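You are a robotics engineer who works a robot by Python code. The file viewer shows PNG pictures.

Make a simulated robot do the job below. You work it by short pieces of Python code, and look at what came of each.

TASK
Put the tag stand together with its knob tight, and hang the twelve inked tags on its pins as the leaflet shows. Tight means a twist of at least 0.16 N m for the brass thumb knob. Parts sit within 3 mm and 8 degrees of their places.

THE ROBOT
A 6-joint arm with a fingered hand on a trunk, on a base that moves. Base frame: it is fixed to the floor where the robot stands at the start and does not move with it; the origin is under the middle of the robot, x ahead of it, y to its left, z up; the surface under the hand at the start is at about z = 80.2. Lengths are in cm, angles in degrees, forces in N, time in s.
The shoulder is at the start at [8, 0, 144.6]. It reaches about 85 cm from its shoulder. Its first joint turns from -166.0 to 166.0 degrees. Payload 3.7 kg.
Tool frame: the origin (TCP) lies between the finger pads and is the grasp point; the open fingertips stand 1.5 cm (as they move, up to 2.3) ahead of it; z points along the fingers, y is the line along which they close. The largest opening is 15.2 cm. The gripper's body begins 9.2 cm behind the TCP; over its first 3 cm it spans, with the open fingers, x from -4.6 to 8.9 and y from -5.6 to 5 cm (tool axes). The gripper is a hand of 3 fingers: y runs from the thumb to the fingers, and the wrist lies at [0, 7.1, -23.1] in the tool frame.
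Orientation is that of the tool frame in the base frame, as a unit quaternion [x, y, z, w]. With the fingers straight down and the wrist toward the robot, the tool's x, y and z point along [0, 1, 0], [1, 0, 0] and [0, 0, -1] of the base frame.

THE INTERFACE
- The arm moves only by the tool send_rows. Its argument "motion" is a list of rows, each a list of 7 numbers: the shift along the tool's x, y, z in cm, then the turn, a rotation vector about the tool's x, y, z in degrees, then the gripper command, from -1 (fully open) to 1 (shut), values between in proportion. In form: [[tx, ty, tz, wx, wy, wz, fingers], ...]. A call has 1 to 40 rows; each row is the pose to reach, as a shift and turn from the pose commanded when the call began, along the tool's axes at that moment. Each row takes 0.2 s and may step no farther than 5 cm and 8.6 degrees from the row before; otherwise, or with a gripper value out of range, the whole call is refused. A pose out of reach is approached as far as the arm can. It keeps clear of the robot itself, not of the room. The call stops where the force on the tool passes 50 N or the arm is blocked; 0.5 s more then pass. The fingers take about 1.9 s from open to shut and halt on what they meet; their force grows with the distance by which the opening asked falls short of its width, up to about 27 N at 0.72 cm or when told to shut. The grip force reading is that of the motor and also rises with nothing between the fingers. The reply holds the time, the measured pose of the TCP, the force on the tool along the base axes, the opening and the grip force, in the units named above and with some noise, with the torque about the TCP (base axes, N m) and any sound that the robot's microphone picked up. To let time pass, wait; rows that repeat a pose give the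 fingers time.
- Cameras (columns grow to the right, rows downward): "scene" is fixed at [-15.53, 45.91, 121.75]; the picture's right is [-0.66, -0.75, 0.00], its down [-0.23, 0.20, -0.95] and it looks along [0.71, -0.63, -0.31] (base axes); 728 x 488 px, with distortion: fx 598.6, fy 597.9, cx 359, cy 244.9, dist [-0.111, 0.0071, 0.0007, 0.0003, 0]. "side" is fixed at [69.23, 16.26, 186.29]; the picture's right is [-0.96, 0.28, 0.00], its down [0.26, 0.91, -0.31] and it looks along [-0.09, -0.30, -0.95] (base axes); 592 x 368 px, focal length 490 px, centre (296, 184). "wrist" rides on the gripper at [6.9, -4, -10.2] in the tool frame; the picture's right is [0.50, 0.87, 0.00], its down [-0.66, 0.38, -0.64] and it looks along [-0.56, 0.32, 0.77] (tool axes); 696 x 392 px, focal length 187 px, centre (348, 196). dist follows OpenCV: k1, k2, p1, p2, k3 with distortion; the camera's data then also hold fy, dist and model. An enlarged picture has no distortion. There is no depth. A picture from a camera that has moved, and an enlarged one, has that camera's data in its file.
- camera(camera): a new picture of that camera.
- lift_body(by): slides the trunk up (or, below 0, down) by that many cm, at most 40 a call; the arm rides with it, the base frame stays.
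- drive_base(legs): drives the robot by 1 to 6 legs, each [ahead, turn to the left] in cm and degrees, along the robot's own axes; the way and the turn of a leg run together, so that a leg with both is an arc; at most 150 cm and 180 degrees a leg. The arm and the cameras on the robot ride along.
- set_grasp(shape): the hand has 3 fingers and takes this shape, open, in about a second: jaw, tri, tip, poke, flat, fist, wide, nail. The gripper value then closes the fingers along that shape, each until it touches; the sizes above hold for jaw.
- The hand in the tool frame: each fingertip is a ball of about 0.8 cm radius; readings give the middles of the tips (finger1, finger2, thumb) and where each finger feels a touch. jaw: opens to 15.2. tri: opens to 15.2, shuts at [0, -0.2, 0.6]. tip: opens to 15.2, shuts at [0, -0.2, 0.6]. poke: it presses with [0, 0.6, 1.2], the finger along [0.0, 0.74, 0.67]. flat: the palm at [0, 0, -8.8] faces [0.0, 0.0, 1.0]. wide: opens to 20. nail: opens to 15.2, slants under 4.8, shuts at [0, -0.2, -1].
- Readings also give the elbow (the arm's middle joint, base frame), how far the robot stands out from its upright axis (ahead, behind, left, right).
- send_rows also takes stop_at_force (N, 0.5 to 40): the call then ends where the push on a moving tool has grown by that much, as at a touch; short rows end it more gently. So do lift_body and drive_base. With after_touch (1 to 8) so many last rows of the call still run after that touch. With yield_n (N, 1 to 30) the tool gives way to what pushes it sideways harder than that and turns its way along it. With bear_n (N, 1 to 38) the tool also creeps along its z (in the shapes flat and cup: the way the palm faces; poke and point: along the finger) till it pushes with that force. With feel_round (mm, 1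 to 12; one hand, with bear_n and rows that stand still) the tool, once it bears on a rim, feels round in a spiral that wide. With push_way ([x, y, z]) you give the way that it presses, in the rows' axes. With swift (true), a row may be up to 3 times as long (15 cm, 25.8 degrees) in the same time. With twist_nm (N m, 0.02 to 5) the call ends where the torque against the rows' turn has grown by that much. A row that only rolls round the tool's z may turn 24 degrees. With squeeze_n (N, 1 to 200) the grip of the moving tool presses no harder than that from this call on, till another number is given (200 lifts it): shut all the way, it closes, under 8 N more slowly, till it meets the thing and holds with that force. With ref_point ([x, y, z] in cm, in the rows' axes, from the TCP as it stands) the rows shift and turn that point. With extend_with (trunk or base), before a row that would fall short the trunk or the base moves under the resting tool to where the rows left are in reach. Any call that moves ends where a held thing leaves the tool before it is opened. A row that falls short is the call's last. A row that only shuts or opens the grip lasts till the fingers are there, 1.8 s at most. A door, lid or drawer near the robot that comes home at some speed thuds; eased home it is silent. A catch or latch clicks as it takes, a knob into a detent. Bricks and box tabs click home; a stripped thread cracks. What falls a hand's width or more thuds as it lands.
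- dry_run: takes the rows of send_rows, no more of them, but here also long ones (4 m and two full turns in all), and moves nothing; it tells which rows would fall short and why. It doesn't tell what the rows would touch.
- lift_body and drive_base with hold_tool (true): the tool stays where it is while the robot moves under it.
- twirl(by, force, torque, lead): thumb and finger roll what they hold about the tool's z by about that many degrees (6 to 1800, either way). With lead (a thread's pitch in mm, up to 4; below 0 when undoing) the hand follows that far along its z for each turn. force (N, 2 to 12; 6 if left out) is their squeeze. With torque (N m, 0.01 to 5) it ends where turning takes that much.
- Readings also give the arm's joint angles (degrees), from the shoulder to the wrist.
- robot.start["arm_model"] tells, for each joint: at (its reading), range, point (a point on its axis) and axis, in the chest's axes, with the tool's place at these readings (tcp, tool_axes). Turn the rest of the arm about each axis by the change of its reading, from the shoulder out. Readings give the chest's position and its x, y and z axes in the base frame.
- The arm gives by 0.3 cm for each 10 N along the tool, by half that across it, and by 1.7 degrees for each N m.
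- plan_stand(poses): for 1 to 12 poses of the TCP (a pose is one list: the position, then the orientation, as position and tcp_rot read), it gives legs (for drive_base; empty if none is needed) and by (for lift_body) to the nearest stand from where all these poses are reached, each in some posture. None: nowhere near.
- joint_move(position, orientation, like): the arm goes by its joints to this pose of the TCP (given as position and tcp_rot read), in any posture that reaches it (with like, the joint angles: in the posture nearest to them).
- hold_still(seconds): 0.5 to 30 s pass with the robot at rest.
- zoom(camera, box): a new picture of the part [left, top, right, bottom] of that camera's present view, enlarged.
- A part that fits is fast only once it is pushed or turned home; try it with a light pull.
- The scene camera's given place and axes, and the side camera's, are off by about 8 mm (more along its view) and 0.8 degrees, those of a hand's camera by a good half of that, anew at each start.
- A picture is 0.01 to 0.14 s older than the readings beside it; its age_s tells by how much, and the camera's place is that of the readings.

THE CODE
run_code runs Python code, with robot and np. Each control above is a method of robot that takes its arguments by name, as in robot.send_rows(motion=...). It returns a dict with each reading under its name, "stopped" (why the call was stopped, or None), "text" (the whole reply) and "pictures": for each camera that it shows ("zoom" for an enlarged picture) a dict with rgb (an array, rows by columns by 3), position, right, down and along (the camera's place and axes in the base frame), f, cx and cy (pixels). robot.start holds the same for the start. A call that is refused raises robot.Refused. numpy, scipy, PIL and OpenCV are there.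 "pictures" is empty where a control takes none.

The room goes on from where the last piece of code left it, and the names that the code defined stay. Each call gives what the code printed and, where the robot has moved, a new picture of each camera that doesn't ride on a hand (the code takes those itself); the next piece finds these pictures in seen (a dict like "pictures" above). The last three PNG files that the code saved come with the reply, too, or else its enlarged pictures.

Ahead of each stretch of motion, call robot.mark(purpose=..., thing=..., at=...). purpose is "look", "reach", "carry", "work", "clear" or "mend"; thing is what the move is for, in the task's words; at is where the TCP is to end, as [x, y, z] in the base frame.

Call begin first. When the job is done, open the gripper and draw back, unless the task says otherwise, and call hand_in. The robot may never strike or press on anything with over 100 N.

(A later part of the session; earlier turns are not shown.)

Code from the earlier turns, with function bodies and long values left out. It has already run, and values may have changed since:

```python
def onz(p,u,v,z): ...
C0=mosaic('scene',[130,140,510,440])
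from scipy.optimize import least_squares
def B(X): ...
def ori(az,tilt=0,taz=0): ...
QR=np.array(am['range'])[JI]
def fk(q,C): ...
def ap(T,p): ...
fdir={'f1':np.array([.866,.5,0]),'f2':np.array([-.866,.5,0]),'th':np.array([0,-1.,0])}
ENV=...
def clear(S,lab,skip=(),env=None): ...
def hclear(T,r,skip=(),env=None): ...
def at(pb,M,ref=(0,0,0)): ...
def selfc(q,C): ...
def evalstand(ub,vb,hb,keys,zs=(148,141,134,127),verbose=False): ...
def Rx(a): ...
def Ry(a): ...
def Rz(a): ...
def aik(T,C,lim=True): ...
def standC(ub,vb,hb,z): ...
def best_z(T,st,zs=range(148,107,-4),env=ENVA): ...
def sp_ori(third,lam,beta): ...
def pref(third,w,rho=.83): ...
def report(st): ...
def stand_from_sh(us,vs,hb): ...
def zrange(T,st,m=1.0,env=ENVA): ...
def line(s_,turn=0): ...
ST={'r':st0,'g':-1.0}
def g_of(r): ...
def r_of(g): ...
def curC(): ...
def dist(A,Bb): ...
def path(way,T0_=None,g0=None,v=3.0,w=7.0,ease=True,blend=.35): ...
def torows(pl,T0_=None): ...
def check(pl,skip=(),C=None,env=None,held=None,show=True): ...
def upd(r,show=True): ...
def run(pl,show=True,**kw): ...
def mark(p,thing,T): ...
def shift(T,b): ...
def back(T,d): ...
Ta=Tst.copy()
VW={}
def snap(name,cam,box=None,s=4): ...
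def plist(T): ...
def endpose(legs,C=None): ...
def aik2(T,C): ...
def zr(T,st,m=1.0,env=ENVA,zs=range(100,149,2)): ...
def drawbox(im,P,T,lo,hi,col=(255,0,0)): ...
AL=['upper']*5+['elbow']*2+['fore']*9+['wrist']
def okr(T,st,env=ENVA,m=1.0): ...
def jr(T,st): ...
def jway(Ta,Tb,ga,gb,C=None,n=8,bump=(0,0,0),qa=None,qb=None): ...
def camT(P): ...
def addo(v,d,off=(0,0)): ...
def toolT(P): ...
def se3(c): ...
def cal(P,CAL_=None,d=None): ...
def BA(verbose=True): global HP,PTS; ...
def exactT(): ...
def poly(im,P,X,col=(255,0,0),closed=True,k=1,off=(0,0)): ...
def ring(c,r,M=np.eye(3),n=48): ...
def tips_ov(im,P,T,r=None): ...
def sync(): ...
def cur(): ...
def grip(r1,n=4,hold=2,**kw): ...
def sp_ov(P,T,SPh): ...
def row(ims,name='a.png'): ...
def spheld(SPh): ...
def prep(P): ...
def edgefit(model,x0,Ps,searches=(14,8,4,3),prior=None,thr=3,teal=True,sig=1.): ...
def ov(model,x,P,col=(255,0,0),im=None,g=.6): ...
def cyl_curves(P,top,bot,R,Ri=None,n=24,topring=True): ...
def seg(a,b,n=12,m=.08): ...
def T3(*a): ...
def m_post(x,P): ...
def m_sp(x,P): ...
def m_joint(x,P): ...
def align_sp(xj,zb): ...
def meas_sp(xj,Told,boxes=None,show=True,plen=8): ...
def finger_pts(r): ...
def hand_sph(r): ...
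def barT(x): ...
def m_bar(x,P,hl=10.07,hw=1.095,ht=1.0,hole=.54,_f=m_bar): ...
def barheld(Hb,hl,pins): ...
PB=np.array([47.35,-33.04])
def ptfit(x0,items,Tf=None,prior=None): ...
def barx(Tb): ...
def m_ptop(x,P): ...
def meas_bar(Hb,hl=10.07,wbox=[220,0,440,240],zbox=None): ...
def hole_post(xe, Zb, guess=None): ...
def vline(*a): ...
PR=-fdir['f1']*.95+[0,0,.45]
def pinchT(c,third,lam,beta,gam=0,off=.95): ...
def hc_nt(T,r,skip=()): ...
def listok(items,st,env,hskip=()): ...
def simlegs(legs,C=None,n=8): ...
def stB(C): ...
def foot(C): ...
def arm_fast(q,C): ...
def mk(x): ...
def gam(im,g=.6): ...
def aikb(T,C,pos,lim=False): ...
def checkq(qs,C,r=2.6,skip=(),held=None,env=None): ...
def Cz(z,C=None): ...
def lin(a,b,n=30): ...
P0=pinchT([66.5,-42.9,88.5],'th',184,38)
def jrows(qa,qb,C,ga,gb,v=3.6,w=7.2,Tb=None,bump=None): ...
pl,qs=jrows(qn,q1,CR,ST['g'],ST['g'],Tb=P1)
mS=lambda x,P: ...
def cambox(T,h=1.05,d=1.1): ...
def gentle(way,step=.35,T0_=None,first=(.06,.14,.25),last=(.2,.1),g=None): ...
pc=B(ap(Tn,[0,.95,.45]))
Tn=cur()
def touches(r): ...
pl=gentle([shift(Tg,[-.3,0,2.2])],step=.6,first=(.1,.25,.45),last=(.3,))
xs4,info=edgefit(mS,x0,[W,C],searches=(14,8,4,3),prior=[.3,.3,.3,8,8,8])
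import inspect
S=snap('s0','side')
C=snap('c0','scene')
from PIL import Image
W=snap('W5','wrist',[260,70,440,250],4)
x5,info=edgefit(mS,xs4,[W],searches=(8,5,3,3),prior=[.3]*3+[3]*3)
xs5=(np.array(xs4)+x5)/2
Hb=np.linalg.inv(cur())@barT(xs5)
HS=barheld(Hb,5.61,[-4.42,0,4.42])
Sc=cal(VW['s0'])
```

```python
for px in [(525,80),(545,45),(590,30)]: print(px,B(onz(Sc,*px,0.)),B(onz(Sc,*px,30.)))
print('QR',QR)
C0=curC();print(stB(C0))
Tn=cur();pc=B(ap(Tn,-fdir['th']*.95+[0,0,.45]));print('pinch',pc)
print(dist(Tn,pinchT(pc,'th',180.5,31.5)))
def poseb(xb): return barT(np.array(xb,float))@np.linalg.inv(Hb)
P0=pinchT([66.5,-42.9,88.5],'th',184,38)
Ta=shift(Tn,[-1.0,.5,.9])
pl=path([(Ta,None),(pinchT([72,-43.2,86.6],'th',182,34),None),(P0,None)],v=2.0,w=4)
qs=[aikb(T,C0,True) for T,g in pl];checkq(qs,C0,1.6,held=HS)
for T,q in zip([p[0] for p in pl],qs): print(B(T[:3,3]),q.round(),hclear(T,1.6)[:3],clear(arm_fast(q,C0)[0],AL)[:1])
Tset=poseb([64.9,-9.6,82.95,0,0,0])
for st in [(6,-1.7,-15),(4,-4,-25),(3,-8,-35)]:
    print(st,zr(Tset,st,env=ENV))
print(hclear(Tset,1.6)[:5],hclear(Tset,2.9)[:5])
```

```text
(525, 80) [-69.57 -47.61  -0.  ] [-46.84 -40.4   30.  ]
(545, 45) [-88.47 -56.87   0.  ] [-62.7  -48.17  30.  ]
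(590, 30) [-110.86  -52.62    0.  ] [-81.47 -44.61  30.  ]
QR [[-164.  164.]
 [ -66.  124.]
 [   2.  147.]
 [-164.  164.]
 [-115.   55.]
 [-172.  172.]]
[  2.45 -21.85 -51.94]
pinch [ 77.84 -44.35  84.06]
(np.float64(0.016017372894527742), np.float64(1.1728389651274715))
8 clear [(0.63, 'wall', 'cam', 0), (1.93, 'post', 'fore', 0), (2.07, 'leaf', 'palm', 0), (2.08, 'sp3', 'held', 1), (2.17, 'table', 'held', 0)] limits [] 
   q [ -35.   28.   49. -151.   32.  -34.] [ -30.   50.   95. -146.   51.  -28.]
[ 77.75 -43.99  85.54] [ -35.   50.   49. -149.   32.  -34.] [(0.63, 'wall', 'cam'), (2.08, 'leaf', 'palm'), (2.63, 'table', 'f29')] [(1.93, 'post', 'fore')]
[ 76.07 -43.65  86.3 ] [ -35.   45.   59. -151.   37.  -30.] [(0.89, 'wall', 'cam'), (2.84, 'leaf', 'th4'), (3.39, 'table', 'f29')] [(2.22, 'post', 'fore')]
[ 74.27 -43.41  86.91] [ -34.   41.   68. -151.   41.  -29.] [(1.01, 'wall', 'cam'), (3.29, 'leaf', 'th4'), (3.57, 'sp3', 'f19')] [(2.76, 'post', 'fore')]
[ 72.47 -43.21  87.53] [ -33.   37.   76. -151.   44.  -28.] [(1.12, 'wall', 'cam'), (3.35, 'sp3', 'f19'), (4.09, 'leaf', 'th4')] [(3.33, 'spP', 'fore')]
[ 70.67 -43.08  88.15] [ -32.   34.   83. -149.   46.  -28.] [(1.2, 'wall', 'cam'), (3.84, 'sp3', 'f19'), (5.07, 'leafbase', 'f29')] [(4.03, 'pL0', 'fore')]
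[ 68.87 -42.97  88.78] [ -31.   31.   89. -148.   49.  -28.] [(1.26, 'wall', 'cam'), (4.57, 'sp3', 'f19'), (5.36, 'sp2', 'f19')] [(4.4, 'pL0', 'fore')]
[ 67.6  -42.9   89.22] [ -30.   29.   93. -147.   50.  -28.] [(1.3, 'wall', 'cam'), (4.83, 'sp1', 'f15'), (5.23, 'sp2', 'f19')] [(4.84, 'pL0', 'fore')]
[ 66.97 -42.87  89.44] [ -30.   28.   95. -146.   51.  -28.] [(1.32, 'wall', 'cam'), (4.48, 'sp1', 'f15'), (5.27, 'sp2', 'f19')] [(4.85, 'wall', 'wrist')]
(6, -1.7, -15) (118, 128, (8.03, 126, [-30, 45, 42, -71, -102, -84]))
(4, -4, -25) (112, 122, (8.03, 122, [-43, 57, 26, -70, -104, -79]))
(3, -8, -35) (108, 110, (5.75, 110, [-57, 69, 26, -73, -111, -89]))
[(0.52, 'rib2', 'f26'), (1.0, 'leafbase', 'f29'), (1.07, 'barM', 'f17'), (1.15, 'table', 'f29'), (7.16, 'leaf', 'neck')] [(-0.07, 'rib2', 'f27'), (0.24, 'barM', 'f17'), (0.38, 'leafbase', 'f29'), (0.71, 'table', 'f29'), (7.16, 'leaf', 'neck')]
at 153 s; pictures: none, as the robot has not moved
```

```python
from scipy.optimize import minimize
CA=standC(6,-1.7,-15,140);print('foot R',foot(C0),'foot A',foot(CA))
def endst(legs): return stB(simlegs(legs,Cz(140,C0),n=6)[-1])
best=[]
for goal in [(5.6,-1.7,-15),(5.5,-3,-18)]:
  for x0 in [(-20,0,15,37),(-15,-20,12,50),(-20,-30,20,60),(-25,20,20,10)]:
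    f=lambda x:abs(x[0])+abs(x[2])+.25*(abs(x[1])+abs(x[3]))
    cons=[{'type':'eq','fun':lambda x:endst([x[:2],x[2:]])-goal}]
    s=minimize(f,x0,constraints=cons,method='SLSQP')
    Cs=simlegs([s.x[:2],s.x[2:]],Cz(140,C0));ft=np.array([foot(C) for C in Cs])
    print(goal,s.x.round(1),round(s.fun,1),'mid',stB(Cs[7]).round(1),'foot',ft[:,0].max().round(1),ft[:,1].min().round(1))
S=snap('Sr','side',[270,260,350,340],6)
row([gam(S['rgb'],.9)])
```

```text
foot R (np.float64(31.604395233778707), np.float64(-50.18755688123977)) foot A (np.float64(33.23070592639976), np.float64(-31.88278565030858))
(5.6, -1.7, -15) [-22.9 -93.9  -0.  130.8] 79.0 mid [   5.6   -1.7 -145.8] foot 36.0 -47.1
(5.6, -1.7, -15) [-22.9 -93.9  -0.  130.8] 79.0 mid [   5.6   -1.7 -145.8] foot 36.0 -47.1
(5.6, -1.7, -15) [-22.9 -93.9  -0.  130.8] 79.0 mid [   5.6   -1.7 -145.8] foot 36.0 -47.1
(5.6, -1.7, -15) [-22.9 -93.9   0.  130.8] 79.0 mid [   5.6   -1.7 -145.8] foot 36.0 -47.1
(5.5, -3, -18) [-21.4 -94.5  -0.  128.4] 77.2 mid [   5.5   -3.  -146.4] foot 35.8 -47.3
(5.5, -3, -18) [-21.4 -94.5  -0.  128.4] 77.2 mid [   5.5   -3.  -146.4] foot 35.8 -47.3
(5.5, -3, -18) [-21.4 -94.5  -0.  128.4] 77.2 mid [   5.5   -3.  -146.4] foot 35.8 -47.3
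(5.5, -3, -18) [-21.4 -94.5  -0.  128.4] 77.2 mid [   5.5   -3.  -146.4] foot 35.8 -47.3
at 155 s; pictures: a.png
```

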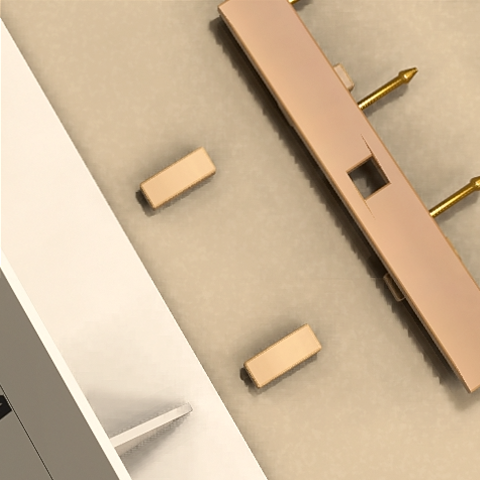

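```python
Sc=cal(S)
for c in [[(141,185),(205,147),(216,170),(153,208)],[(246,363),(310,324),(322,347),(258,387)]]:
    print(np.array([B(onz(Sc,*p,81.85)) for p in c]).round(2).tolist())
print('rib foot',B(onz(Sc,190,408,81.1)),'plate edge',B(onz(Sc,150,272,81.1)))
def legs2(goal,t1):
    s=least_squares(lambda x:endst([[x[0],t1],[x[1],x[2]]])-goal,[-20,15,37]);return [[s.x[0],t1],[s.x[1],s.x[2]]]
for t1 in (0,-15,-30,-45,-60):
    lg=legs2((5.6,-1.7,-15),t1);Cs=simlegs(lg,Cz(140,C0));ft=np.array([foot(C) for C in Cs])
    print(np.round(lg,1).tolist(),'mid',stB(Cs[7]).round(1),'foot',ft[:,0].max().round(1),ft[:,1].min().round(1))
    res=[]
    for z in (126,130,134,138,142):
      for lam in (90,105,120,135):
        for p in [(55,-22,92),(56,-20,96),(52,-20,98),(57,-14,94),(52,-14,96)]:
            T=pinchT(p,'th',lam,31.5);m=99
            for C in [C0]+Cs[1::2]:
                q=aik(T,Cz(z,C))
                if q is None or q[2]<15:m=-9;break
                Sx,sc=arm_fast(q,Cz(z,C));m=min(m,clear(Sx,AL)[0][0],sc,(115+q[4])/3,(-q[4]-10)/3)
            if m>1:res.append((round(m,1),z,lam,p))
    print('  ',sorted(res,reverse=True)[:6], sorted(res,key=lambda a:a[1])[:2])
```

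```text
[[66.07, -13.53, 81.85], [63.48, -13.5, 81.85], [63.56, -12.63, 81.85], [66.11, -12.64, 81.85]]
[[66.04, -6.54, 81.85], [63.48, -6.52, 81.85], [63.53, -5.66, 81.85], [66.1, -5.65, 81.85]]
rib foot [68.42 -6.28 81.1 ] plate edge [ 67.28 -10.88  81.1 ]
[[-58.5, 0.0], [47.9, 36.9]] mid [-33.6  24.2 -51.9] foot 32.8 -44.4
   [] []
[[-54.7, -15.0], [42.3, 51.9]] mid [-25.3  25.1 -66.9] foot 32.8 -44.6
   [] []
[[-50.2, -30.0], [36.1, 66.9]] mid [-17.   23.8 -81.9] foot 32.8 -44.9
   [(np.float64(6.3), 130, 135, (52, -14, 96)), (np.float64(5.6), 126, 135, (52, -14, 96))] [(np.float64(5.6), 126, 135, (52, -14, 96)), (np.float64(6.3), 130, 135, (52, -14, 96))]
[[-45.0, -45.0], [29.1, 81.9]] mid [ -9.3  20.4 -96.9] foot 32.8 -45.3
   [(np.float64(8.4), 130, 135, (57, -14, 94)), (np.float64(8.2), 134, 135, (52, -20, 98)), (np.float64(8.0), 138, 135, (52, -14, 96)), (np.float64(7.2), 134, 135, (52, -14, 96)), (np.float64(7.2), 130, 135, (52, -20, 98)), (np.float64(7.0), 130, 135, (56, -20, 96))] [(np.float64(3.4), 126, 120, (52, -20, 98)), (np.float64(2.4), 126, 120, (52, -14, 96))]
[[-39.1, -60.0], [21.2, 96.9]] mid [  -2.8   15.1 -111.9] foot 32.8 -45.7
   [(8.5, 130, 135, (55, -22, 92)), (8.4, 142, 135, (52, -20, 98)), (8.4, 138, 135, (52, -20, 98)), (np.float64(8.2), 134, 135, (52, -20, 98)), (7.9, 138, 135, (56, -20, 96)), (7.9, 134, 135, (56, -20, 96))] [(np.float64(1.9), 126, 105, (55, -22, 92)), (np.float64(1.3), 126, 105, (56, -20, 96))]
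at 155 s; pictures: none, as the robot has not moved
```

```python
PRv=np.array([0,0,.35])
tasks={'setS':(poseb([64.7,-9.9,82.9,0,0,0]),()),
'pickM':(at([59.7,-5.1,82.4],ori(120),PRv),()),
'overM':(at([PB[0]+.55,PB[1]+4.4,107.5],ori(120),PRv),()),
'setM':(at([PB[0]+.55,PB[1]+4.4,96.75],ori(120),PRv),()),
'pickSp':(at([58.76,-44.6,86.1],sp_ori('f1',120,28),PR),()),
'overSp':(at([PB[0],PB[1],112],sp_ori('f1',135,28),PR),()),
'pickS':(at([65.3,-7.7,82.4],ori(120),PRv),()),
'knob75':(at([63.4,-36.9,82.3],ori(75),PRv),()),
'knob135':(at([63.4,-36.9,82.3],ori(135),PRv),()),
'knobtop':(at([PB[0],PB[1],106],ori(120),PRv),())}
EN2=dict(ENV);EN2['barM2']=('b',[PB[0],PB[1],96.75],[1.1,7.85,.5]);EN2={k:v for k,v in EN2.items() if not k.startswith('h')}
for st in [(5.6,-1.7,-15),(5.6,-6,-5),(5.6,-9,0),(5.6,-12,5),(2,-8,0),(0,-6,-10)]:
    print(st,{k:zrange(T,st,env=EN2) for k,(T,_) in tasks.items()})
```

```text
(5.6, -1.7, -15) {'setS': (117, 129), 'pickM': (124, 148), 'overM': (139, 148), 'setM': (128, 148), 'pickSp': (127, 139), 'overSp': (135, 148), 'pickS': (119, 142), 'knob75': (117, 122), 'knob135': (125, 134), 'knobtop': (135, 148)}
(5.6, -6, -5) {'setS': (117, 128), 'pickM': (124, 148), 'overM': (140, 148), 'setM': (129, 148), 'pickSp': (129, 141), 'overSp': (137, 148), 'pickS': (119, 142), 'knob75': (121, 127), 'knob135': (127, 137), 'knobtop': (137, 148)}
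(5.6, -9, 0) {'setS': (117, 127), 'pickM': (123, 147), 'overM': (141, 148), 'setM': (130, 148), 'pickSp': (130, 142), 'overSp': (138, 148), 'pickS': (119, 141), 'knob75': (124, 129), 'knob135': (128, 139), 'knobtop': (138, 148)}
(5.6, -12, 5) {'setS': (120, 125), 'pickM': (123, 147), 'overM': (142, 148), 'setM': (131, 148), 'pickSp': (131, 143), 'overSp': (140, 148), 'pickS': (118, 141), 'knob75': (125, 131), 'knob135': (136, 140), 'knobtop': (139, 148)}
(2, -8, 0) {'setS': (110, 119), 'pickM': (121, 144), 'overM': (139, 148), 'setM': (128, 148), 'pickSp': (127, 137), 'overSp': (136, 148), 'pickS': (114, 136), 'knob75': (115, 117), 'knob135': (124, 133), 'knobtop': (135, 148)}
(0, -6, -10) {'setS': (108, 113), 'pickM': (119, 141), 'overM': (137, 148), 'setM': (126, 148), 'pickSp': (124, 134), 'overSp': (134, 148), 'pickS': (111, 133), 'knob75': None, 'knob135': (120, 128), 'knobtop': (133, 148)}
at 155 s; pictures: none, as the robot has not moved
```

```python
goal=(5.6,-8.5,0)
def legs3(goal,t1,t3):
    s=least_squares(lambda x:endst([[x[0],t1],[0,x[1]],[x[2],t3]])-goal,[-15,50,12]);return [[s.x[0],t1],[0,s.x[1]],[s.x[2],t3]]
for t1,t3 in [(0,0),(-15,0),(0,-10),(-15,10)]:
    lg=legs3(goal,t1,t3);Cs=simlegs(lg,Cz(140,C0));ft=np.array([foot(C) for C in Cs]);print(np.round(lg,1).tolist(),'mid',stB(Cs[7]).round(1),'foot',ft[:,0].max().round(1),ft[:,1].min().round(1))
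lg=legs3(goal,-15,0);Cs=simlegs(lg,Cz(140,C0))
qP0=aikb(P0,C0,True);res=[]
for z in (130,133,136,139,142):
  for lam in (105,120,135,150):
    for p in [(55,-22,92),(56,-20,96),(52,-20,98),(57,-16,94),(52,-14,96),(56,-24,94)]:
        T=pinchT(p,'th',lam,31.5);m=99
        for C in [C0]+Cs[1::2]:
            q=aik(T,Cz(z,C))
            if q is None or q[2]<15:m=-9;break
            Sx,sc=arm_fast(q,Cz(z,C));m=min(m,clear(Sx,AL)[0][0],sc,(115+q[4])/3,(-q[4]-10)/3)
        if m>2:res.append((round(float(m),1),z,lam,p,aik(T,Cz(z,C0)).round().tolist()))
for a in res:print(a)
print(qP0)
```

```text
[[-17.0, 0.0], [0.0, 51.9], [13.6, 0.0]] mid [ -8.   -8.5 -51.9] foot 32.6 -48.5
[[-15.5, -15.0], [0.0, 66.9], [11.0, 0.0]] mid [ -5.4  -8.5 -66.9] foot 32.6 -48.5
[[-15.5, 0.0], [0.0, 61.9], [12.8, -10.0]] mid [ -7.1  -9.6 -51.9] foot 32.6 -48.7
[[-16.7, -15.0], [0.0, 56.9], [11.7, 10.0]] mid [ -6.   -7.5 -66.9] foot 32.6 -48.4
(2.5, 130, 105, (55, -22, 92), [-80.0, 36.0, 71.0, -76.0, -107.0, -103.0])
(3.0, 130, 105, (56, -24, 94), [-77.0, 37.0, 74.0, -76.0, -106.0, -107.0])
(6.2, 130, 120, (55, -22, 92), [-81.0, 28.0, 86.0, -73.0, -96.0, -113.0])
(5.3, 130, 120, (56, -20, 96), [-82.0, 33.0, 86.0, -74.0, -99.0, -117.0])
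(3.9, 130, 120, (52, -20, 98), [-85.0, 29.0, 98.0, -77.0, -103.0, -125.0])
(5.1, 130, 120, (57, -16, 94), [-86.0, 37.0, 73.0, -74.0, -100.0, -109.0])
(2.8, 130, 120, (52, -14, 96), [-91.0, 33.0, 85.0, -78.0, -107.0, -115.0])
(6.7, 130, 120, (56, -24, 94), [-78.0, 29.0, 89.0, -72.0, -95.0, -118.0])
(9.7, 130, 135, (55, -22, 92), [-80.0, 20.0, 99.0, -65.0, -85.0, -123.0])
(8.9, 130, 135, (56, -20, 96), [-81.0, 26.0, 99.0, -66.0, -88.0, -127.0])
(7.2, 130, 135, (52, -20, 98), [-84.0, 23.0, 109.0, -68.0, -93.0, -134.0])
(8.8, 130, 135, (57, -16, 94), [-85.0, 29.0, 88.0, -68.0, -89.0, -120.0])
(6.3, 130, 135, (52, -14, 96), [-91.0, 26.0, 98.0, -72.0, -96.0, -124.0])
(9.4, 130, 135, (56, -24, 94), [-76.0, 22.0, 101.0, -63.0, -84.0, -128.0])
(9.7, 130, 150, (55, -22, 92), [-77.0, 14.0, 108.0, -54.0, -73.0, -134.0])
(9.7, 130, 150, (56, -20, 96), [-79.0, 20.0, 109.0, -54.0, -78.0, -138.0])
(9.5, 130, 150, (52, -20, 98), [-82.0, 17.0, 119.0, -55.0, -84.0, -143.0])
(9.5, 130, 150, (57, -16, 94), [-83.0, 23.0, 100.0, -58.0, -78.0, -131.0])
(9.0, 130, 150, (52, -14, 96), [-90.0, 20.0, 109.0, -62.0, -86.0, -134.0])
(9.9, 130, 150, (56, -24, 94), [-73.0, 16.0, 111.0, -50.0, -73.0, -139.0])
(3.0, 133, 105, (55, -22, 92), [-80.0, 35.0, 66.0, -74.0, -106.0, -97.0])
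(2.2, 133, 105, (56, -20, 96), [-82.0, 40.0, 66.0, -75.0, -108.0, -101.0])
(3.5, 133, 105, (56, -24, 94), [-77.0, 36.0, 70.0, -74.0, -105.0, -102.0])
(6.8, 133, 120, (55, -22, 92), [-81.0, 26.0, 82.0, -72.0, -95.0, -108.0])
(5.8, 133, 120, (56, -20, 96), [-82.0, 31.0, 82.0, -73.0, -97.0, -112.0])
(4.3, 133, 120, (52, -20, 98), [-85.0, 27.0, 94.0, -76.0, -102.0, -119.0])
(5.6, 133, 120, (57, -16, 94), [-86.0, 36.0, 69.0, -73.0, -98.0, -103.0])
(3.2, 133, 120, (52, -14, 96), [-91.0, 32.0, 82.0, -76.0, -105.0, -110.0])
(7.3, 133, 120, (56, -24, 94), [-78.0, 27.0, 85.0, -71.0, -93.0, -112.0])
(9.6, 133, 135, (55, -22, 92), [-80.0, 19.0, 94.0, -66.0, -82.0, -118.0])
(9.6, 133, 135, (56, -20, 96), [-81.0, 24.0, 95.0, -66.0, -86.0, -122.0])
(7.9, 133, 135, (52, -20, 98), [-84.0, 20.0, 106.0, -68.0, -91.0, -128.0])
(9.4, 133, 135, (57, -16, 94), [-85.0, 28.0, 84.0, -69.0, -87.0, -114.0])
(6.9, 133, 135, (52, -14, 96), [-91.0, 24.0, 95.0, -71.0, -94.0, -119.0])
(9.9, 133, 135, (56, -24, 94), [-76.0, 20.0, 97.0, -64.0, -81.0, -122.0])
(9.5, 133, 150, (55, -22, 92), [-77.0, 12.0, 104.0, -56.0, -69.0, -129.0])
(9.7, 133, 150, (56, -20, 96), [-79.0, 18.0, 106.0, -55.0, -75.0, -133.0])
(9.4, 133, 150, (52, -20, 98), [-82.0, 14.0, 116.0, -56.0, -81.0, -138.0])
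(9.4, 133, 150, (57, -16, 94), [-83.0, 21.0, 96.0, -60.0, -75.0, -126.0])
(9.0, 133, 150, (52, -14, 96), [-90.0, 17.0, 106.0, -62.0, -83.0, -129.0])
(9.8, 133, 150, (56, -24, 94), [-73.0, 14.0, 107.0, -52.0, -69.0, -134.0])
(3.7, 136, 105, (55, -22, 92), [-80.0, 35.0, 60.0, -72.0, -104.0, -91.0])
(2.7, 136, 105, (56, -20, 96), [-82.0, 39.0, 61.0, -74.0, -107.0, -95.0])
(4.1, 136, 105, (56, -24, 94), [-77.0, 35.0, 64.0, -73.0, -103.0, -96.0])
(7.5, 136, 120, (55, -22, 92), [-81.0, 26.0, 76.0, -72.0, -93.0, -102.0])
(6.4, 136, 120, (56, -20, 96), [-82.0, 30.0, 78.0, -72.0, -96.0, -107.0])
(4.8, 136, 120, (52, -20, 98), [-85.0, 25.0, 91.0, -74.0, -101.0, -114.0])
(6.2, 136, 120, (57, -16, 94), [-86.0, 36.0, 63.0, -72.0, -96.0, -97.0])
(3.7, 136, 120, (52, -14, 96), [-91.0, 30.0, 77.0, -75.0, -104.0, -104.0])
(7.9, 136, 120, (56, -24, 94), [-78.0, 26.0, 80.0, -71.0, -91.0, -107.0])
(9.6, 136, 135, (55, -22, 92), [-80.0, 18.0, 89.0, -67.0, -80.0, -112.0])
(9.6, 136, 135, (56, -20, 96), [-81.0, 22.0, 91.0, -67.0, -84.0, -117.0])
(8.7, 136, 135, (52, -20, 98), [-84.0, 18.0, 102.0, -68.0, -89.0, -123.0])
(9.4, 136, 135, (57, -16, 94), [-85.0, 27.0, 79.0, -69.0, -84.0, -109.0])
(7.6, 136, 135, (52, -14, 96), [-91.0, 22.0, 91.0, -71.0, -92.0, -114.0])
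(9.8, 136, 135, (56, -24, 94), [-76.0, 18.0, 93.0, -65.0, -79.0, -117.0])
(9.3, 136, 150, (55, -22, 92), [-77.0, 11.0, 99.0, -58.0, -66.0, -123.0])
(9.6, 136, 150, (56, -20, 96), [-79.0, 16.0, 101.0, -57.0, -71.0, -128.0])
(9.1, 136, 150, (52, -20, 98), [-82.0, 11.0, 112.0, -57.0, -77.0, -132.0])
(9.4, 136, 150, (57, -16, 94), [-83.0, 19.0, 91.0, -61.0, -72.0, -120.0])
(8.5, 136, 150, (52, -14, 96), [-90.0, 15.0, 102.0, -63.0, -80.0, -123.0])
(9.8, 136, 150, (56, -24, 94), [-73.0, 12.0, 102.0, -54.0, -66.0, -129.0])
(8.1, 139, 120, (55, -22, 92), [-81.0, 26.0, 70.0, -71.0, -91.0, -96.0])
(7.0, 139, 120, (56, -20, 96), [-82.0, 29.0, 72.0, -72.0, -94.0, -101.0])
(5.4, 139, 120, (52, -20, 98), [-85.0, 24.0, 86.0, -73.0, -99.0, -108.0])
(6.9, 139, 120, (57, -16, 94), [-86.0, 36.0, 56.0, -72.0, -94.0, -91.0])
(4.3, 139, 120, (52, -14, 96), [-91.0, 30.0, 72.0, -73.0, -102.0, -98.0])
(8.6, 139, 120, (56, -24, 94), [-78.0, 26.0, 74.0, -71.0, -89.0, -101.0])
(9.6, 139, 135, (55, -22, 92), [-80.0, 17.0, 83.0, -68.0, -77.0, -106.0])
(9.6, 139, 135, (56, -20, 96), [-81.0, 21.0, 86.0, -68.0, -81.0, -111.0])
(9.3, 139, 135, (52, -20, 98), [-84.0, 16.0, 98.0, -68.0, -87.0, -117.0])
(9.4, 139, 135, (57, -16, 94), [-85.0, 26.0, 73.0, -70.0, -82.0, -103.0])
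(8.2, 139, 135, (52, -14, 96), [-91.0, 21.0, 86.0, -71.0, -90.0, -108.0])
(9.8, 139, 135, (56, -24, 94), [-76.0, 18.0, 87.0, -66.0, -76.0, -111.0])
(9.1, 139, 150, (55, -22, 92), [-77.0, 10.0, 94.0, -60.0, -63.0, -117.0])
(9.5, 139, 150, (56, -20, 96), [-79.0, 14.0, 97.0, -59.0, -68.0, -123.0])
(8.0, 139, 150, (52, -20, 98), [-82.0, 10.0, 108.0, -59.0, -74.0, -127.0])
(9.4, 139, 150, (57, -16, 94), [-83.0, 18.0, 86.0, -63.0, -69.0, -114.0])
(7.4, 139, 150, (52, -14, 96), [-90.0, 14.0, 97.0, -64.0, -77.0, -118.0])
(9.6, 139, 150, (56, -24, 94), [-73.0, 11.0, 97.0, -57.0, -62.0, -123.0])
(2.2, 142, 105, (52, -20, 98), [-84.0, 32.0, 66.0, -73.0, -109.0, -92.0])
(8.9, 142, 120, (55, -22, 92), [-81.0, 26.0, 62.0, -72.0, -88.0, -89.0])
(7.7, 142, 120, (56, -20, 96), [-82.0, 29.0, 66.0, -72.0, -92.0, -95.0])
(5.9, 142, 120, (52, -20, 98), [-85.0, 23.0, 81.0, -73.0, -97.0, -102.0])
(4.9, 142, 120, (52, -14, 96), [-91.0, 30.0, 65.0, -72.0, -100.0, -92.0])
(9.3, 142, 120, (56, -24, 94), [-78.0, 26.0, 68.0, -71.0, -87.0, -95.0])
(9.6, 142, 135, (55, -22, 92), [-80.0, 17.0, 77.0, -70.0, -75.0, -100.0])
(9.6, 142, 135, (56, -20, 96), [-81.0, 21.0, 80.0, -69.0, -79.0, -106.0])
(9.1, 142, 135, (52, -20, 98), [-84.0, 15.0, 93.0, -68.0, -85.0, -111.0])
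(9.4, 142, 135, (57, -16, 94), [-85.0, 26.0, 67.0, -71.0, -80.0, -97.0])
(8.7, 142, 135, (52, -14, 96), [-91.0, 21.0, 80.0, -71.0, -88.0, -102.0])
(9.8, 142, 135, (56, -24, 94), [-76.0, 17.0, 81.0, -68.0, -74.0, -105.0])
(7.8, 142, 150, (55, -22, 92), [-77.0, 10.0, 87.0, -64.0, -60.0, -111.0])
(9.4, 142, 150, (56, -20, 96), [-79.0, 13.0, 91.0, -61.0, -65.0, -117.0])
(7.0, 142, 150, (52, -20, 98), [-82.0, 8.0, 103.0, -60.0, -71.0, -121.0])
(9.4, 142, 150, (57, -16, 94), [-83.0, 18.0, 80.0, -66.0, -66.0, -108.0])
(6.6, 142, 150, (52, -14, 96), [-90.0, 13.0, 92.0, -66.0, -75.0, -112.0])
(8.1, 142, 150, (56, -24, 94), [-73.0, 10.0, 91.0, -60.0, -59.0, -117.0])
[ -29.94   27.82   94.63 -146.48   50.92  -28.45]
at 155 s; pictures: none, as the robot has not moved
```

```python
for z in (130,133,136,139):
  for lam,p in [(135,(55,-22,94)),(135,(56,-20,96)),(120,(56,-22,94))]:
    C=Cz(z,C0);Th=pinchT(p,'th',lam,31.5);qb=aik(Th,C)
    for bump in [(0,0,0),(0,0,4)]:
        pl,qs=jrows(qP0,qb,C,0,0,Tb=Th,bump=bump)
        if bump[2]:
            qs=[aikb(T,C,q[4]>0) for (T,_),q in zip(pl,qs)]
        print(z,lam,p,bump,end=' ');checkq(qs,C,1.6,held=HS)
C=Cz(133,C0);Th=pinchT((55,-22,94),'th',135,31.5);pl,qs=jrows(qP0,aik(Th,C),C,0,0,Tb=Th)
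for (T,_),q in zip(pl,qs):print(B(T[:3,3]),q.round(),barx(T@Hb)[3:].round())
```

```text
130 135 (55, -22, 94) (0, 0, 0) 20 clear [(-1.15, 'leaf', 'f2', 3), (-1.07, 'leaf', 'th', 2), (-0.96, 'leaf', 'held', 4), (0.31, 'post', 'fore', 5), (2.53, 'wall', 'cam', 0)] limits [] 
   q [ -80.   22.   95. -144.  -86. -126.] [-31.  28. 101. -65.  47. -31.]
130 135 (55, -22, 94) (0, 0, 4) 21 clear [(-1.33, 'leaf', 'f2', 3), (-0.92, 'leaf', 'held', 1), (-0.92, 'leaf', 'th', 2), (2.15, 'post', 'fore', 5), (2.29, 'wall', 'cam', 0)] limits [] 
   q [ -80.   22.   95. -147.  -86. -169.] [-31.  29. 103. -12.  49. -30.]
130 135 (56, -20, 96) (0, 0, 0) 20 clear [(-1.31, 'leaf', 'f1', 3), (-0.91, 'leaf', 'held', 3), (-0.89, 'leaf', 'th', 2), (0.51, 'post', 'fore', 5), (0.59, 'leaf', 'f2', 4)] limits [] 
   q [ -81.   26.   95. -144.  -88. -127.] [-31.  28.  99. -66.  47. -31.]
130 135 (56, -20, 96) (0, 0, 4) 21 clear [(-1.04, 'leaf', 'f2', 3), (-1.03, 'leaf', 'held', 3), (-0.82, 'leaf', 'th', 2), (2.24, 'post', 'fore', 5), (2.3, 'wall', 'cam', 0)] limits [7] 
   q [ -81.   26.   95. -146.  -88. -175.] [-31.  30. 101.  -7.  49. -30.]
130 120 (56, -22, 94) (0, 0, 0) 21 clear [(-1.26, 'leaf', 'f2', 3), (-1.08, 'leaf', 'held', 3), (-0.5, 'leaf', 'th', 2), (-0.13, 'post', 'fore', 5), (1.31, 'leaf', 'f1', 12)] limits [] 
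   q [ -80.   28.   86. -145.  -97. -116.] [-31.  30.  94. -73.  47. -31.]
130 120 (56, -22, 94) (0, 0, 4) 22 clear [(-1.17, 'leaf', 'held', 3), (-1.14, 'leaf', 'f2', 3), (-0.71, 'leaf', 'th', 2), (1.59, 'post', 'fore', 6), (2.2, 'wall', 'cam', 0)] limits [] 
   q [ -80.   28.   86. -152.  -97. -151.] [-31.  32.  96. -29.  48. -27.]
133 135 (55, -22, 94) (0, 0, 0) 19 clear [(-1.04, 'leaf', 'th', 1), (-0.71, 'leaf', 'f1', 2), (-0.58, 'leaf', 'held', 3), (0.17, 'leaf', 'f2', 3), (2.26, 'post', 'fore', 5)] limits [] 
   q [ -80.   20.   95. -144.  -84. -121.] [-31.  28.  97. -66.  48. -31.]
133 135 (55, -22, 94) (0, 0, 4) 20 clear [(-0.86, 'leaf', 'th', 1), (-0.66, 'leaf', 'f1', 2), (-0.62, 'leaf', 'held', 1), (1.11, 'leaf', 'f2', 3), (2.53, 'wall', 'cam', 0)] limits [] 
   q [ -80.   20.   95. -159.  -84. -128.] [-31.  28. 101. -53.  48. -20.]
133 135 (56, -20, 96) (0, 0, 0) 20 clear [(-0.8, 'leaf', 'th', 1), (-0.75, 'leaf', 'held', 1), (-0.69, 'leaf', 'f1', 2), (0.1, 'leaf', 'f2', 3), (2.47, 'post', 'fore', 5)] limits [] 
   q [ -81.   24.   95. -144.  -86. -122.] [-31.  28.  95. -66.  47. -31.]
133 135 (56, -20, 96) (0, 0, 4) 21 clear [(-0.88, 'leaf', 'th', 1), (-0.75, 'leaf', 'f1', 2), (-0.7, 'leaf', 'held', 1), (0.76, 'leaf', 'f2', 3), (2.31, 'wall', 'cam', 0)] limits [] 
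   q [ -81.   24.   95. -147.  -86. -163.] [-31.  29.  99. -18.  49. -30.]
133 120 (56, -22, 94) (0, 0, 0) 20 clear [(-1.13, 'leaf', 'th', 1), (-1.03, 'leaf', 'held', 13), (-1.01, 'leaf', 'f1', 2), (-0.3, 'leaf', 'f2', 12), (1.7, 'post', 'fore', 5)] limits [] 
   q [ -80.   28.   82. -145.  -95. -110.] [-31.  29.  94. -72.  47. -31.]
133 120 (56, -22, 94) (0, 0, 4) 21 clear [(-0.93, 'leaf', 'th', 1), (-0.84, 'leaf', 'f2', 2), (-0.41, 'leaf', 'held', 14), (2.42, 'wall', 'cam', 0), (3.12, 'leaf', 'f1', 12)] limits [6] 
   q [ -80.   28.   82. -168.  -95. -111.] [-31.  31.  95. -67.  48. -10.]
136 135 (55, -22, 94) (0, 0, 0) 19 clear [(-0.35, 'leaf', 'held', 12), (0.02, 'leaf', 'th', 1), (0.08, 'leaf', 'f1', 2), (1.59, 'leaf', 'f2', 11), (2.53, 'wall', 'cam', 0)] limits [] 
   q [ -80.   18.   93. -144.  -81. -116.] [-31.  28.  95. -66.  48. -31.]
136 135 (55, -22, 94) (0, 0, 4) 20 clear [(0.47, 'leaf', 'th', 1), (0.5, 'leaf', 'held', 0), (1.12, 'leaf', 'f1', 2), (2.53, 'wall', 'cam', 0), (3.02, 'leaf', 'f2', 12)] limits [] 
   q [ -80.   18.   93. -162.  -81. -122.] [-31.  28.  99. -57.  48. -16.]
136 135 (56, -20, 96) (0, 0, 0) 19 clear [(-0.06, 'leaf', 'held', 2), (0.05, 'leaf', 'th', 1), (0.25, 'leaf', 'f2', 2), (2.55, 'wall', 'cam', 0), (4.37, 'leaf', 'f1', 10)] limits [] 
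   q [ -81.   22.   91. -144.  -84. -117.] [-31.  28.  95. -67.  48. -31.]
136 135 (56, -20, 96) (0, 0, 4) 20 clear [(0.5, 'leaf', 'held', 0), (0.65, 'leaf', 'th', 1), (1.2, 'leaf', 'f2', 2), (2.55, 'wall', 'cam', 0), (5.77, 'wall', 'wrist', 0)] limits [] 
   q [ -81.   22.   91. -159.  -84. -126.] [-31.  28.  98. -53.  48. -18.]
136 120 (56, -22, 94) (0, 0, 0) 20 clear [(-0.92, 'leaf', 'held', 13), (-0.74, 'leaf', 'f2', 12), (-0.14, 'leaf', 'th', 1), (0.64, 'leaf', 'f1', 11), (2.42, 'wall', 'cam', 0)] limits [] 
   q [ -80.   28.   77. -145.  -93. -105.] [-31.  28.  94. -72.  47. -30.]
136 120 (56, -22, 94) (0, 0, 4) 21 clear [(-1.0, 'leaf', 'held', 14), (0.46, 'leaf', 'th', 1), (0.74, 'leaf', 'f2', 13), (2.42, 'leaf', 'f1', 12), (2.42, 'wall', 'cam', 0)] limits [6] 
   q [ -80.   28.   77. -173.  -93. -107.] [-31.  30.  95. -69.  48.  -3.]
139 135 (55, -22, 94) (0, 0, 0) 18 clear [(-0.65, 'leaf', 'held', 11), (1.41, 'leaf', 'f2', 10), (1.86, 'leaf', 'th', 0), (2.53, 'wall', 'cam', 0), (3.11, 'leaf', 'f1', 9)] limits [] 
   q [ -80.   18.   87. -144.  -79. -110.] [-31.  28.  94. -67.  48. -30.]
139 135 (55, -22, 94) (0, 0, 4) 19 clear [(0.56, 'leaf', 'held', 0), (2.08, 'leaf', 'th', 0), (2.16, 'leaf', 'f2', 1), (2.53, 'wall', 'cam', 0), (3.83, 'barL', 'held', 18)] limits [] 
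   q [ -80.   18.   87. -146.  -79. -160.] [-31.  28.  97. -16.  48. -30.]
139 135 (56, -20, 96) (0, 0, 0) 19 clear [(0.08, 'leaf', 'held', 13), (1.58, 'leaf', 'f2', 1), (1.88, 'leaf', 'th', 0), (2.55, 'wall', 'cam', 0), (3.87, 'leaf', 'f1', 10)] limits [] 
   q [ -81.   21.   86. -144.  -81. -111.] [-31.  28.  94. -68.  48. -31.]
139 135 (56, -20, 96) (0, 0, 4) 20 clear [(0.4, 'leaf', 'held', 14), (2.11, 'leaf', 'th', 0), (2.16, 'leaf', 'f2', 1), (2.55, 'wall', 'cam', 0), (5.5, 'leaf', 'f1', 11)] limits [6] 
   q [ -81.   21.   86. -165.  -81. -120.] [-31.  28.  96. -57.  48. -11.]
139 120 (56, -22, 94) (0, 0, 0) 19 clear [(-1.01, 'leaf', 'held', 12), (-0.46, 'leaf', 'f2', 11), (0.65, 'leaf', 'th', 12), (1.03, 'leaf', 'f1', 10), (2.28, 'rib1', 'held', 13)] limits [] 
   q [ -80.   27.   71. -145.  -91.  -99.] [-31.  28.  94. -71.  47. -30.]
139 120 (56, -22, 94) (0, 0, 4) 20 clear [(-1.04, 'leaf', 'held', 13), (0.61, 'leaf', 'f2', 12), (2.09, 'leaf', 'th', 0), (2.42, 'wall', 'cam', 0), (2.5, 'leaf', 'f1', 11)] limits [] 
   q [ -80.   27.   71. -150.  -91. -139.] [-31.  30.  94. -35.  48. -23.]
[ 68.05 -41.73 102.87] [ -31.   28.   95. -144.   48.  -31.] [-7. -8. 93.]
[ 69.89 -39.54 105.24] [ -34.   27.   95. -140.   41.  -35.] [-13. -13.  95.]
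[ 71.29 -37.53 107.65] [ -36.   27.   95. -136.   34.  -40.] [-19. -18.  95.]
[ 72.37 -35.6  110.22] [ -39.   26.   95. -132.   27.  -45.] [-25. -23.  93.]
[ 73.03 -33.91 112.79] [ -42.   26.   95. -127.   18.  -51.] [-30. -28.  91.]
[ 73.26 -32.59 115.1 ] [ -45.   25.   95. -122.   10.  -57.] [-34. -34.  86.]
[ 73.03 -31.7  116.91] [ -49.   25.   96. -116.   -1.  -64.] [-37. -38.  80.]
[ 72.44 -31.3  117.58] [ -53.   24.   96. -109.  -11.  -71.] [-37. -41.  73.]
[ 71.57 -31.16 117.  ] [ -56.   24.   96. -103.  -21.  -78.] [-35. -42.  66.]
[ 70.51 -30.99 115.34] [-60.  23.  96. -98. -30. -84.] [-32. -41.  59.]
[ 69.26 -30.6  112.92] [-63.  23.  96. -92. -39. -90.] [-27. -38.  54.]
[ 67.81 -29.91 110.06] [-66.  22.  96. -88. -47. -96.] [-23. -34.  50.]
[ 66.3  -29.05 107.35] [ -69.   22.   97.  -83.  -54. -101.] [-19. -29.  48.]
[ 64.48 -27.92 104.45] [ -71.   21.   97.  -79.  -61. -105.] [-14. -24.  46.]
[ 62.53 -26.67 101.79] [ -73.   21.   97.  -76.  -67. -110.] [-10. -19.  44.]
[ 60.25 -25.25  99.17] [ -76.   21.   97.  -72.  -73. -114.] [ -6. -13.  44.]
[ 57.96 -23.86  96.94] [ -78.   20.   97.  -69.  -78. -117.] [-2. -7. 43.]
[ 56.07 -22.78  95.38] [ -79.   20.   97.  -66.  -82. -120.] [ 0. -2. 43.]
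[ 55.41 -22.41  94.88] [ -80.   20.   97.  -66.  -84. -121.] [ 1. -1. 43.]
at 155 s; pictures: none, as the robot has not moved
```

```python
def qpath(qf,C,ga,gb,v=3.6,w=7.2,Tb=None):
    ts=np.linspace(0,1,240);Ts=[fk(qf(t),C)[0] for t in ts]
    d=np.r_[0,np.cumsum([max(dist(a,b)[0]/v,dist(a,b)[1]/w) for a,b in zip(Ts,Ts[1:])])]
    n=int(np.ceil(d[-1]+2));sp=np.ones(n);sp[0]=.3;sp[1]=.7;sp[-1]=.35;sp[-2]=.7;tt=np.cumsum(sp)/sp.sum()*d[-1]
    ix=[min(239,int(np.searchsorted(d,t-1e-9))) for t in tt]
    out=[(Ts[i],ga+(gb-ga)*t/d[-1]) for i,t in zip(ix,tt)]
    if Tb is not None:out[-1]=(Tb,gb)
    return out,[qf(ts[i]) for i in ix]
ENs={k:ENV[k] for k in ['wall','leaf','post','rib1','barL','sp1','spP']}
def minclear(qs,C,held,r=1.6,env=ENs):
    m=99
    for q in qs:
        T=fk(q,C)[0];S,sc=arm_fast(q,C);H=held.copy();H[:,:3]=ap(T,H[:,:3])
        m=min(m,hclear(T,r,(),env)[0][0],clear(S,AL,env=env)[0][0],sc,clear(H,['h']*len(H),(),env)[0][0])
    return m
out=[]
for z in (134,137,140):
    C=Cz(z,C0);Th=pinchT((54,-21,96),'th',135,31.5);qb=aik(Th,C)
    for d2 in (0,-5,-10,-15):
      for d4 in (0,8,16,24):
        for d1 in (0,-4):
            dq=np.array([d1,d2,d4,0,0,0]);qf=lambda t:qP0+(qb-qP0)*t+4*t*(1-t)*dq
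            qs=[qf(t) for t in np.linspace(.06,1,16)];L=sum(dist(fk(a,C)[0],fk(b,C)[0])[0] for a,b in zip(qs,qs[1:]))
            out.append((round(minclear(qs,C,HS),1),z,(d1,d2,d4),round(L)))
for z in (134,137,140):print(sorted([o for o in out if o[1]==z],reverse=True)[:6])
```

```text
[(1.5, 134, (0, 0, 24), 76), (1.4, 134, (-4, 0, 24), 76), (0.8, 134, (-4, 0, 16), 67), (0.7, 134, (0, 0, 16), 66), (0.4, 134, (-4, -5, 24), 68), (0.3, 134, (0, -5, 24), 68)]
[(3.2, 137, (0, 0, 24), 75), (3.1, 137, (-4, 0, 24), 75), (2.4, 137, (0, -5, 24), 66), (2.4, 137, (-4, -5, 24), 67), (2.3, 137, (0, 0, 16), 65), (2.2, 137, (-4, 0, 16), 66)]
[(4.6, 140, (0, 0, 24), 74), (4.6, 140, (-4, 0, 24), 74), (4.4, 140, (0, -5, 24), 65), (4.4, 140, (-4, -5, 24), 66), (3.6, 140, (-4, -10, 24), 58), (3.5, 140, (0, -10, 24), 57)]
at 155 s; pictures: none, as the robot has not moved
```

```python
P0=pinchT([66.3,-42.9,88.7],'th',182.5,37.5)
Ta=shift(Tn,[-.9,.55,.9])
pl=path([(Ta,None),(pinchT([72,-43.2,86.6],'th',181.5,34),None),(P0,None)],v=1.6,w=4)
qs=[aikb(T,C0,True) for T,g in pl];checkq(qs,C0,1.6,held=HS)
checkq([qs[-1]]*11,[Cz(z,C0) for z in np.linspace(120.7,140,11)],1.6,held=HS)
Th=pinchT((54,-21,96),'th',135,31.5)
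mark('carry','short bar',poseb([64.7,-9.9,82.9,0,0,0]))
r=run(pl)
if not r['stopped']:
    r=upd(robot.lift_body(by=19.3))
print(r['fingertips'])
W=snap('W6','wrist',[260,70,440,250],4);x0=barx(cur()@Hb)
x6,info=edgefit(mS,x0,[W],searches=(8,5,3,3),prior=[.3]*3+[3]*3);print(x0,x6,info)
row([ov(mS,x6,W)])
```

```text
10 clear [(0.59, 'wall', 'cam', 0), (1.9, 'post', 'fore', 0), (2.02, 'leaf', 'palm', 0), (2.06, 'table', 'held', 0), (2.09, 'sp3', 'held', 2)] limits [] 
   q [ -35.   28.   48. -152.   31.  -34.] [ -31.   50.   96. -148.   51.  -26.]
11 clear [(1.39, 'wall', 'cam', 0), (1.9, 'leaf', 'held', 8), (2.89, 'leaf', 'th', 8), (2.9, 'sp1', 'held', 0), (4.39, 'sp1', 'f1', 0)] limits [] 
   q [ -31.   28.   96. -150.   51.  -26.] [ -31.   28.   96. -150.   51.  -26.]
t 157.9 B [ 66.64 -42.86  89.68] F [-0.95 -0.05 -0.4 ] open 2.36 gf 14.1 q [-30.5, 27.7, 0.0, 96.0, -149.6, 51.4, -25.6] zc 120.72 ['touch: [[1.04, 1.02, 0.61], [-1.04, 1.0, 0.49], -]', "joints allow a turn about the tool's z of: [10.0, -10.0]", 'stops so far: 1']
t 160.9 B [ 66.94 -42.89 109.  ] F [0.2  0.36 0.4 ] open 2.36 gf 13.8 q [-30.5, 27.8, 0.0, 95.8, -149.7, 51.5, -25.5] zc 139.97 ['touch: [[1.04, 0.94, 0.68], [-1.12, 1.01, 0.45], -]', 'stops so far: 1']
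[[1.63, 0.85, 0.45], [-1.75, 0.97, 0.47], [-0.02, -0.73, -0.06]]
[ 68.21 -42.75 108.09  -2.91  -5.14  90.85] [ 68.39 -42.66 107.93  -0.41  -7.81  90.79] (107, 109, 0.35)
at 162 s; pictures: scene, side, a.png
```

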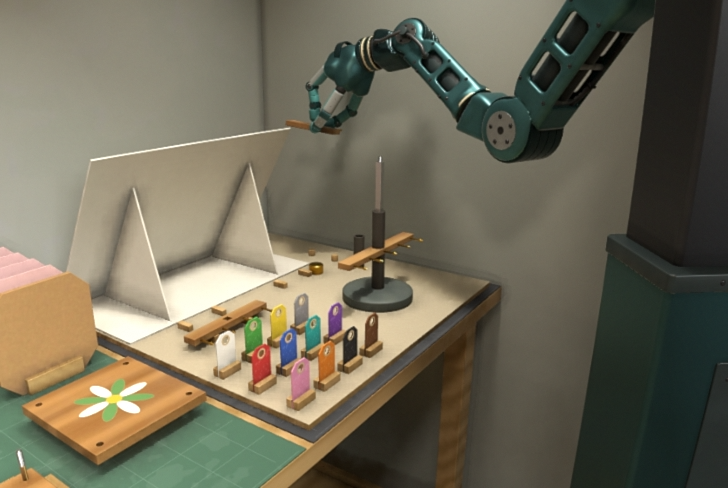

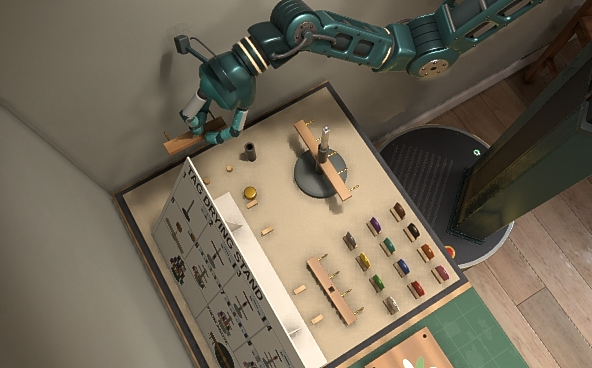

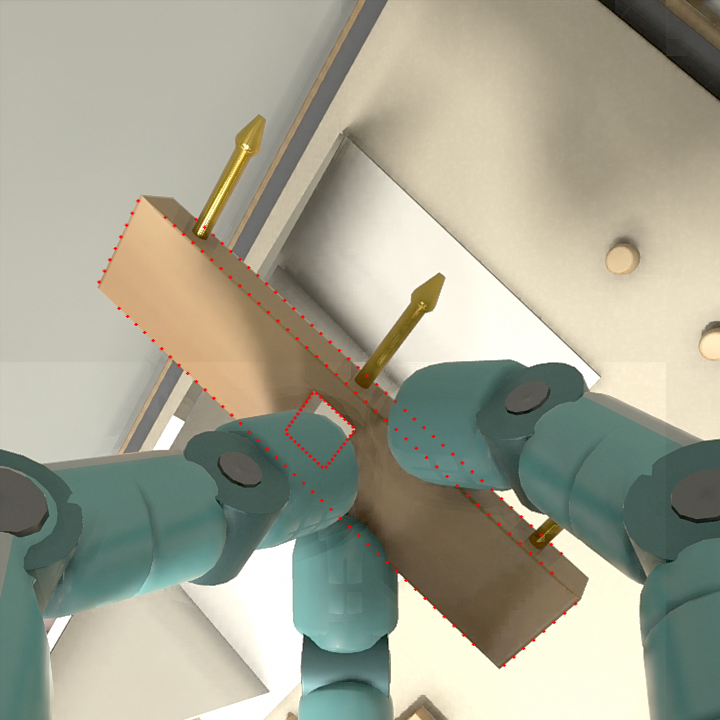

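```python
C=curC();qa=np.delete(np.array(ST['r']['joint angles']),2);qa=aikb(cur(),C,True)
qb=aik(Th,C);dq=np.array([-2,-6,24,0,0,0]);qf=lambda t:qa+(qb-qa)*t+4*t*(1-t)*dq
pl,qs=qpath(qf,C,ST['g'],ST['g'],v=3.2,w=6.5,Tb=Th)
checkq(qs,C,1.6,held=HS)
d=robot.dry_run(motion=torows(pl));print(d['text'][:600])
```

```text
27 clear [(1.54, 'leaf', 'held', 0), (2.21, 'wall', 'cam', 0), (3.54, 'leaf', 'th', 0), (3.96, 'leaf', 'f2', 1), (5.35, 'barL', 'held', 26)] limits [] 
   q [ -82.   15.   91. -148.  -82. -112.] [-31.  27. 117. -68.  50. -27.]
every row is in reach
fingertips at the last pose, as now bent (base frame): [[57.0, -7.5, 95.9], [58.5, -4.5, 95.8], [58.7, -6.6, 97.2]]
at 164 s; pictures: scene, side
```

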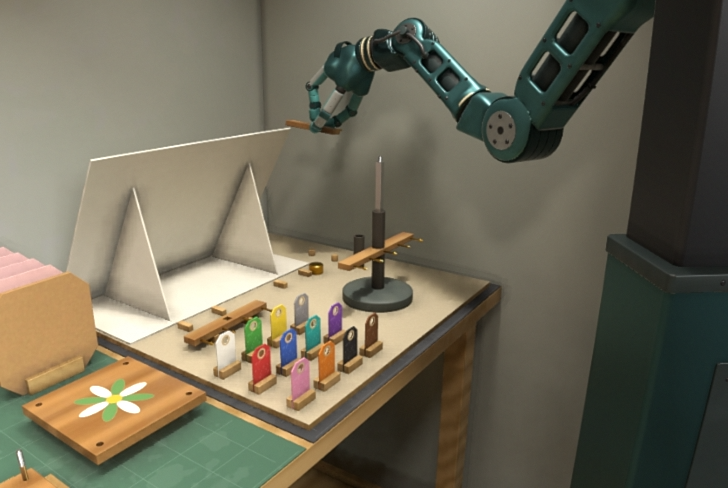

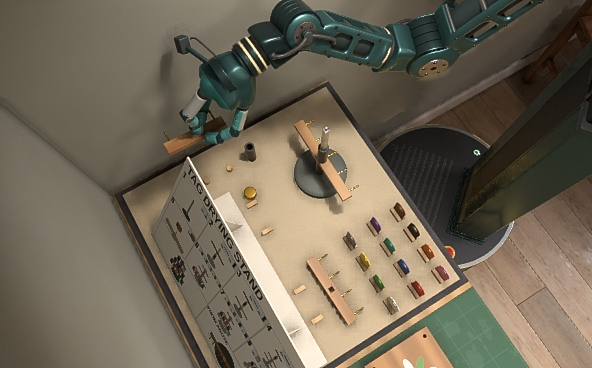

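```python
print([round(minclear([q],C,HS),1) for q in qs])
r=run(pl)
print(r['fingertips'],dist(cur(),Th))
W=snap('W7','wrist',[260,70,440,250],4);x0=barx(cur()@Hb);S=snap('S7','side',[250,150,380,280],6);Cc=snap('C7','scene',[250,190,390,300],6)
x7,info=edgefit(mS,x0,[W,S,Cc],searches=(8,5,3,3),prior=[.3]*3+[3]*3);print(x0,x7,info)
row([ov(mS,x7,W),ov(mS,x7,S)[:720,:720]])
```

```text
[1.5, 2.4, 5.0, 6.8, 8.9, 10.7, 11.5, 11.8, 11.6, 11.3, 11.1, 10.9, 10.7, 10.5, 10.3, 10.2, 10.1, 10.0, 9.8, 7.2, 5.0, 4.7, 6.7, 6.9, 6.3, 6.0, 5.3]
t 172.5 B [ 54.44 -21.32  96.74] F [ 0.27  0.24 -0.2 ] open 2.22 gf 13.2 q [-81.6, 17.0, 0.0, 90.1, -67.7, -81.6, -111.3] zc 139.98 ['touch: [[1.16, 1.2, 1.34], [-1.02, 1.01, 1.14], -]', "joints allow a turn about the tool's z of: [50.0, -50.0]", 'stops so far: 1']
[[1.56, 0.91, 0.48], [-1.54, 0.92, 0.4], [-0.02, -0.73, -0.06]] (np.float64(0.17242352314640305), np.float64(0.1942240433109248))
[ 55.46 -22.21  95.6    1.32  -0.91  43.25] [ 55.53 -22.3   95.6   -0.52   1.2   43.98] (118, 125, 0.5)
at 177 s; pictures: scene, side, a.png
```

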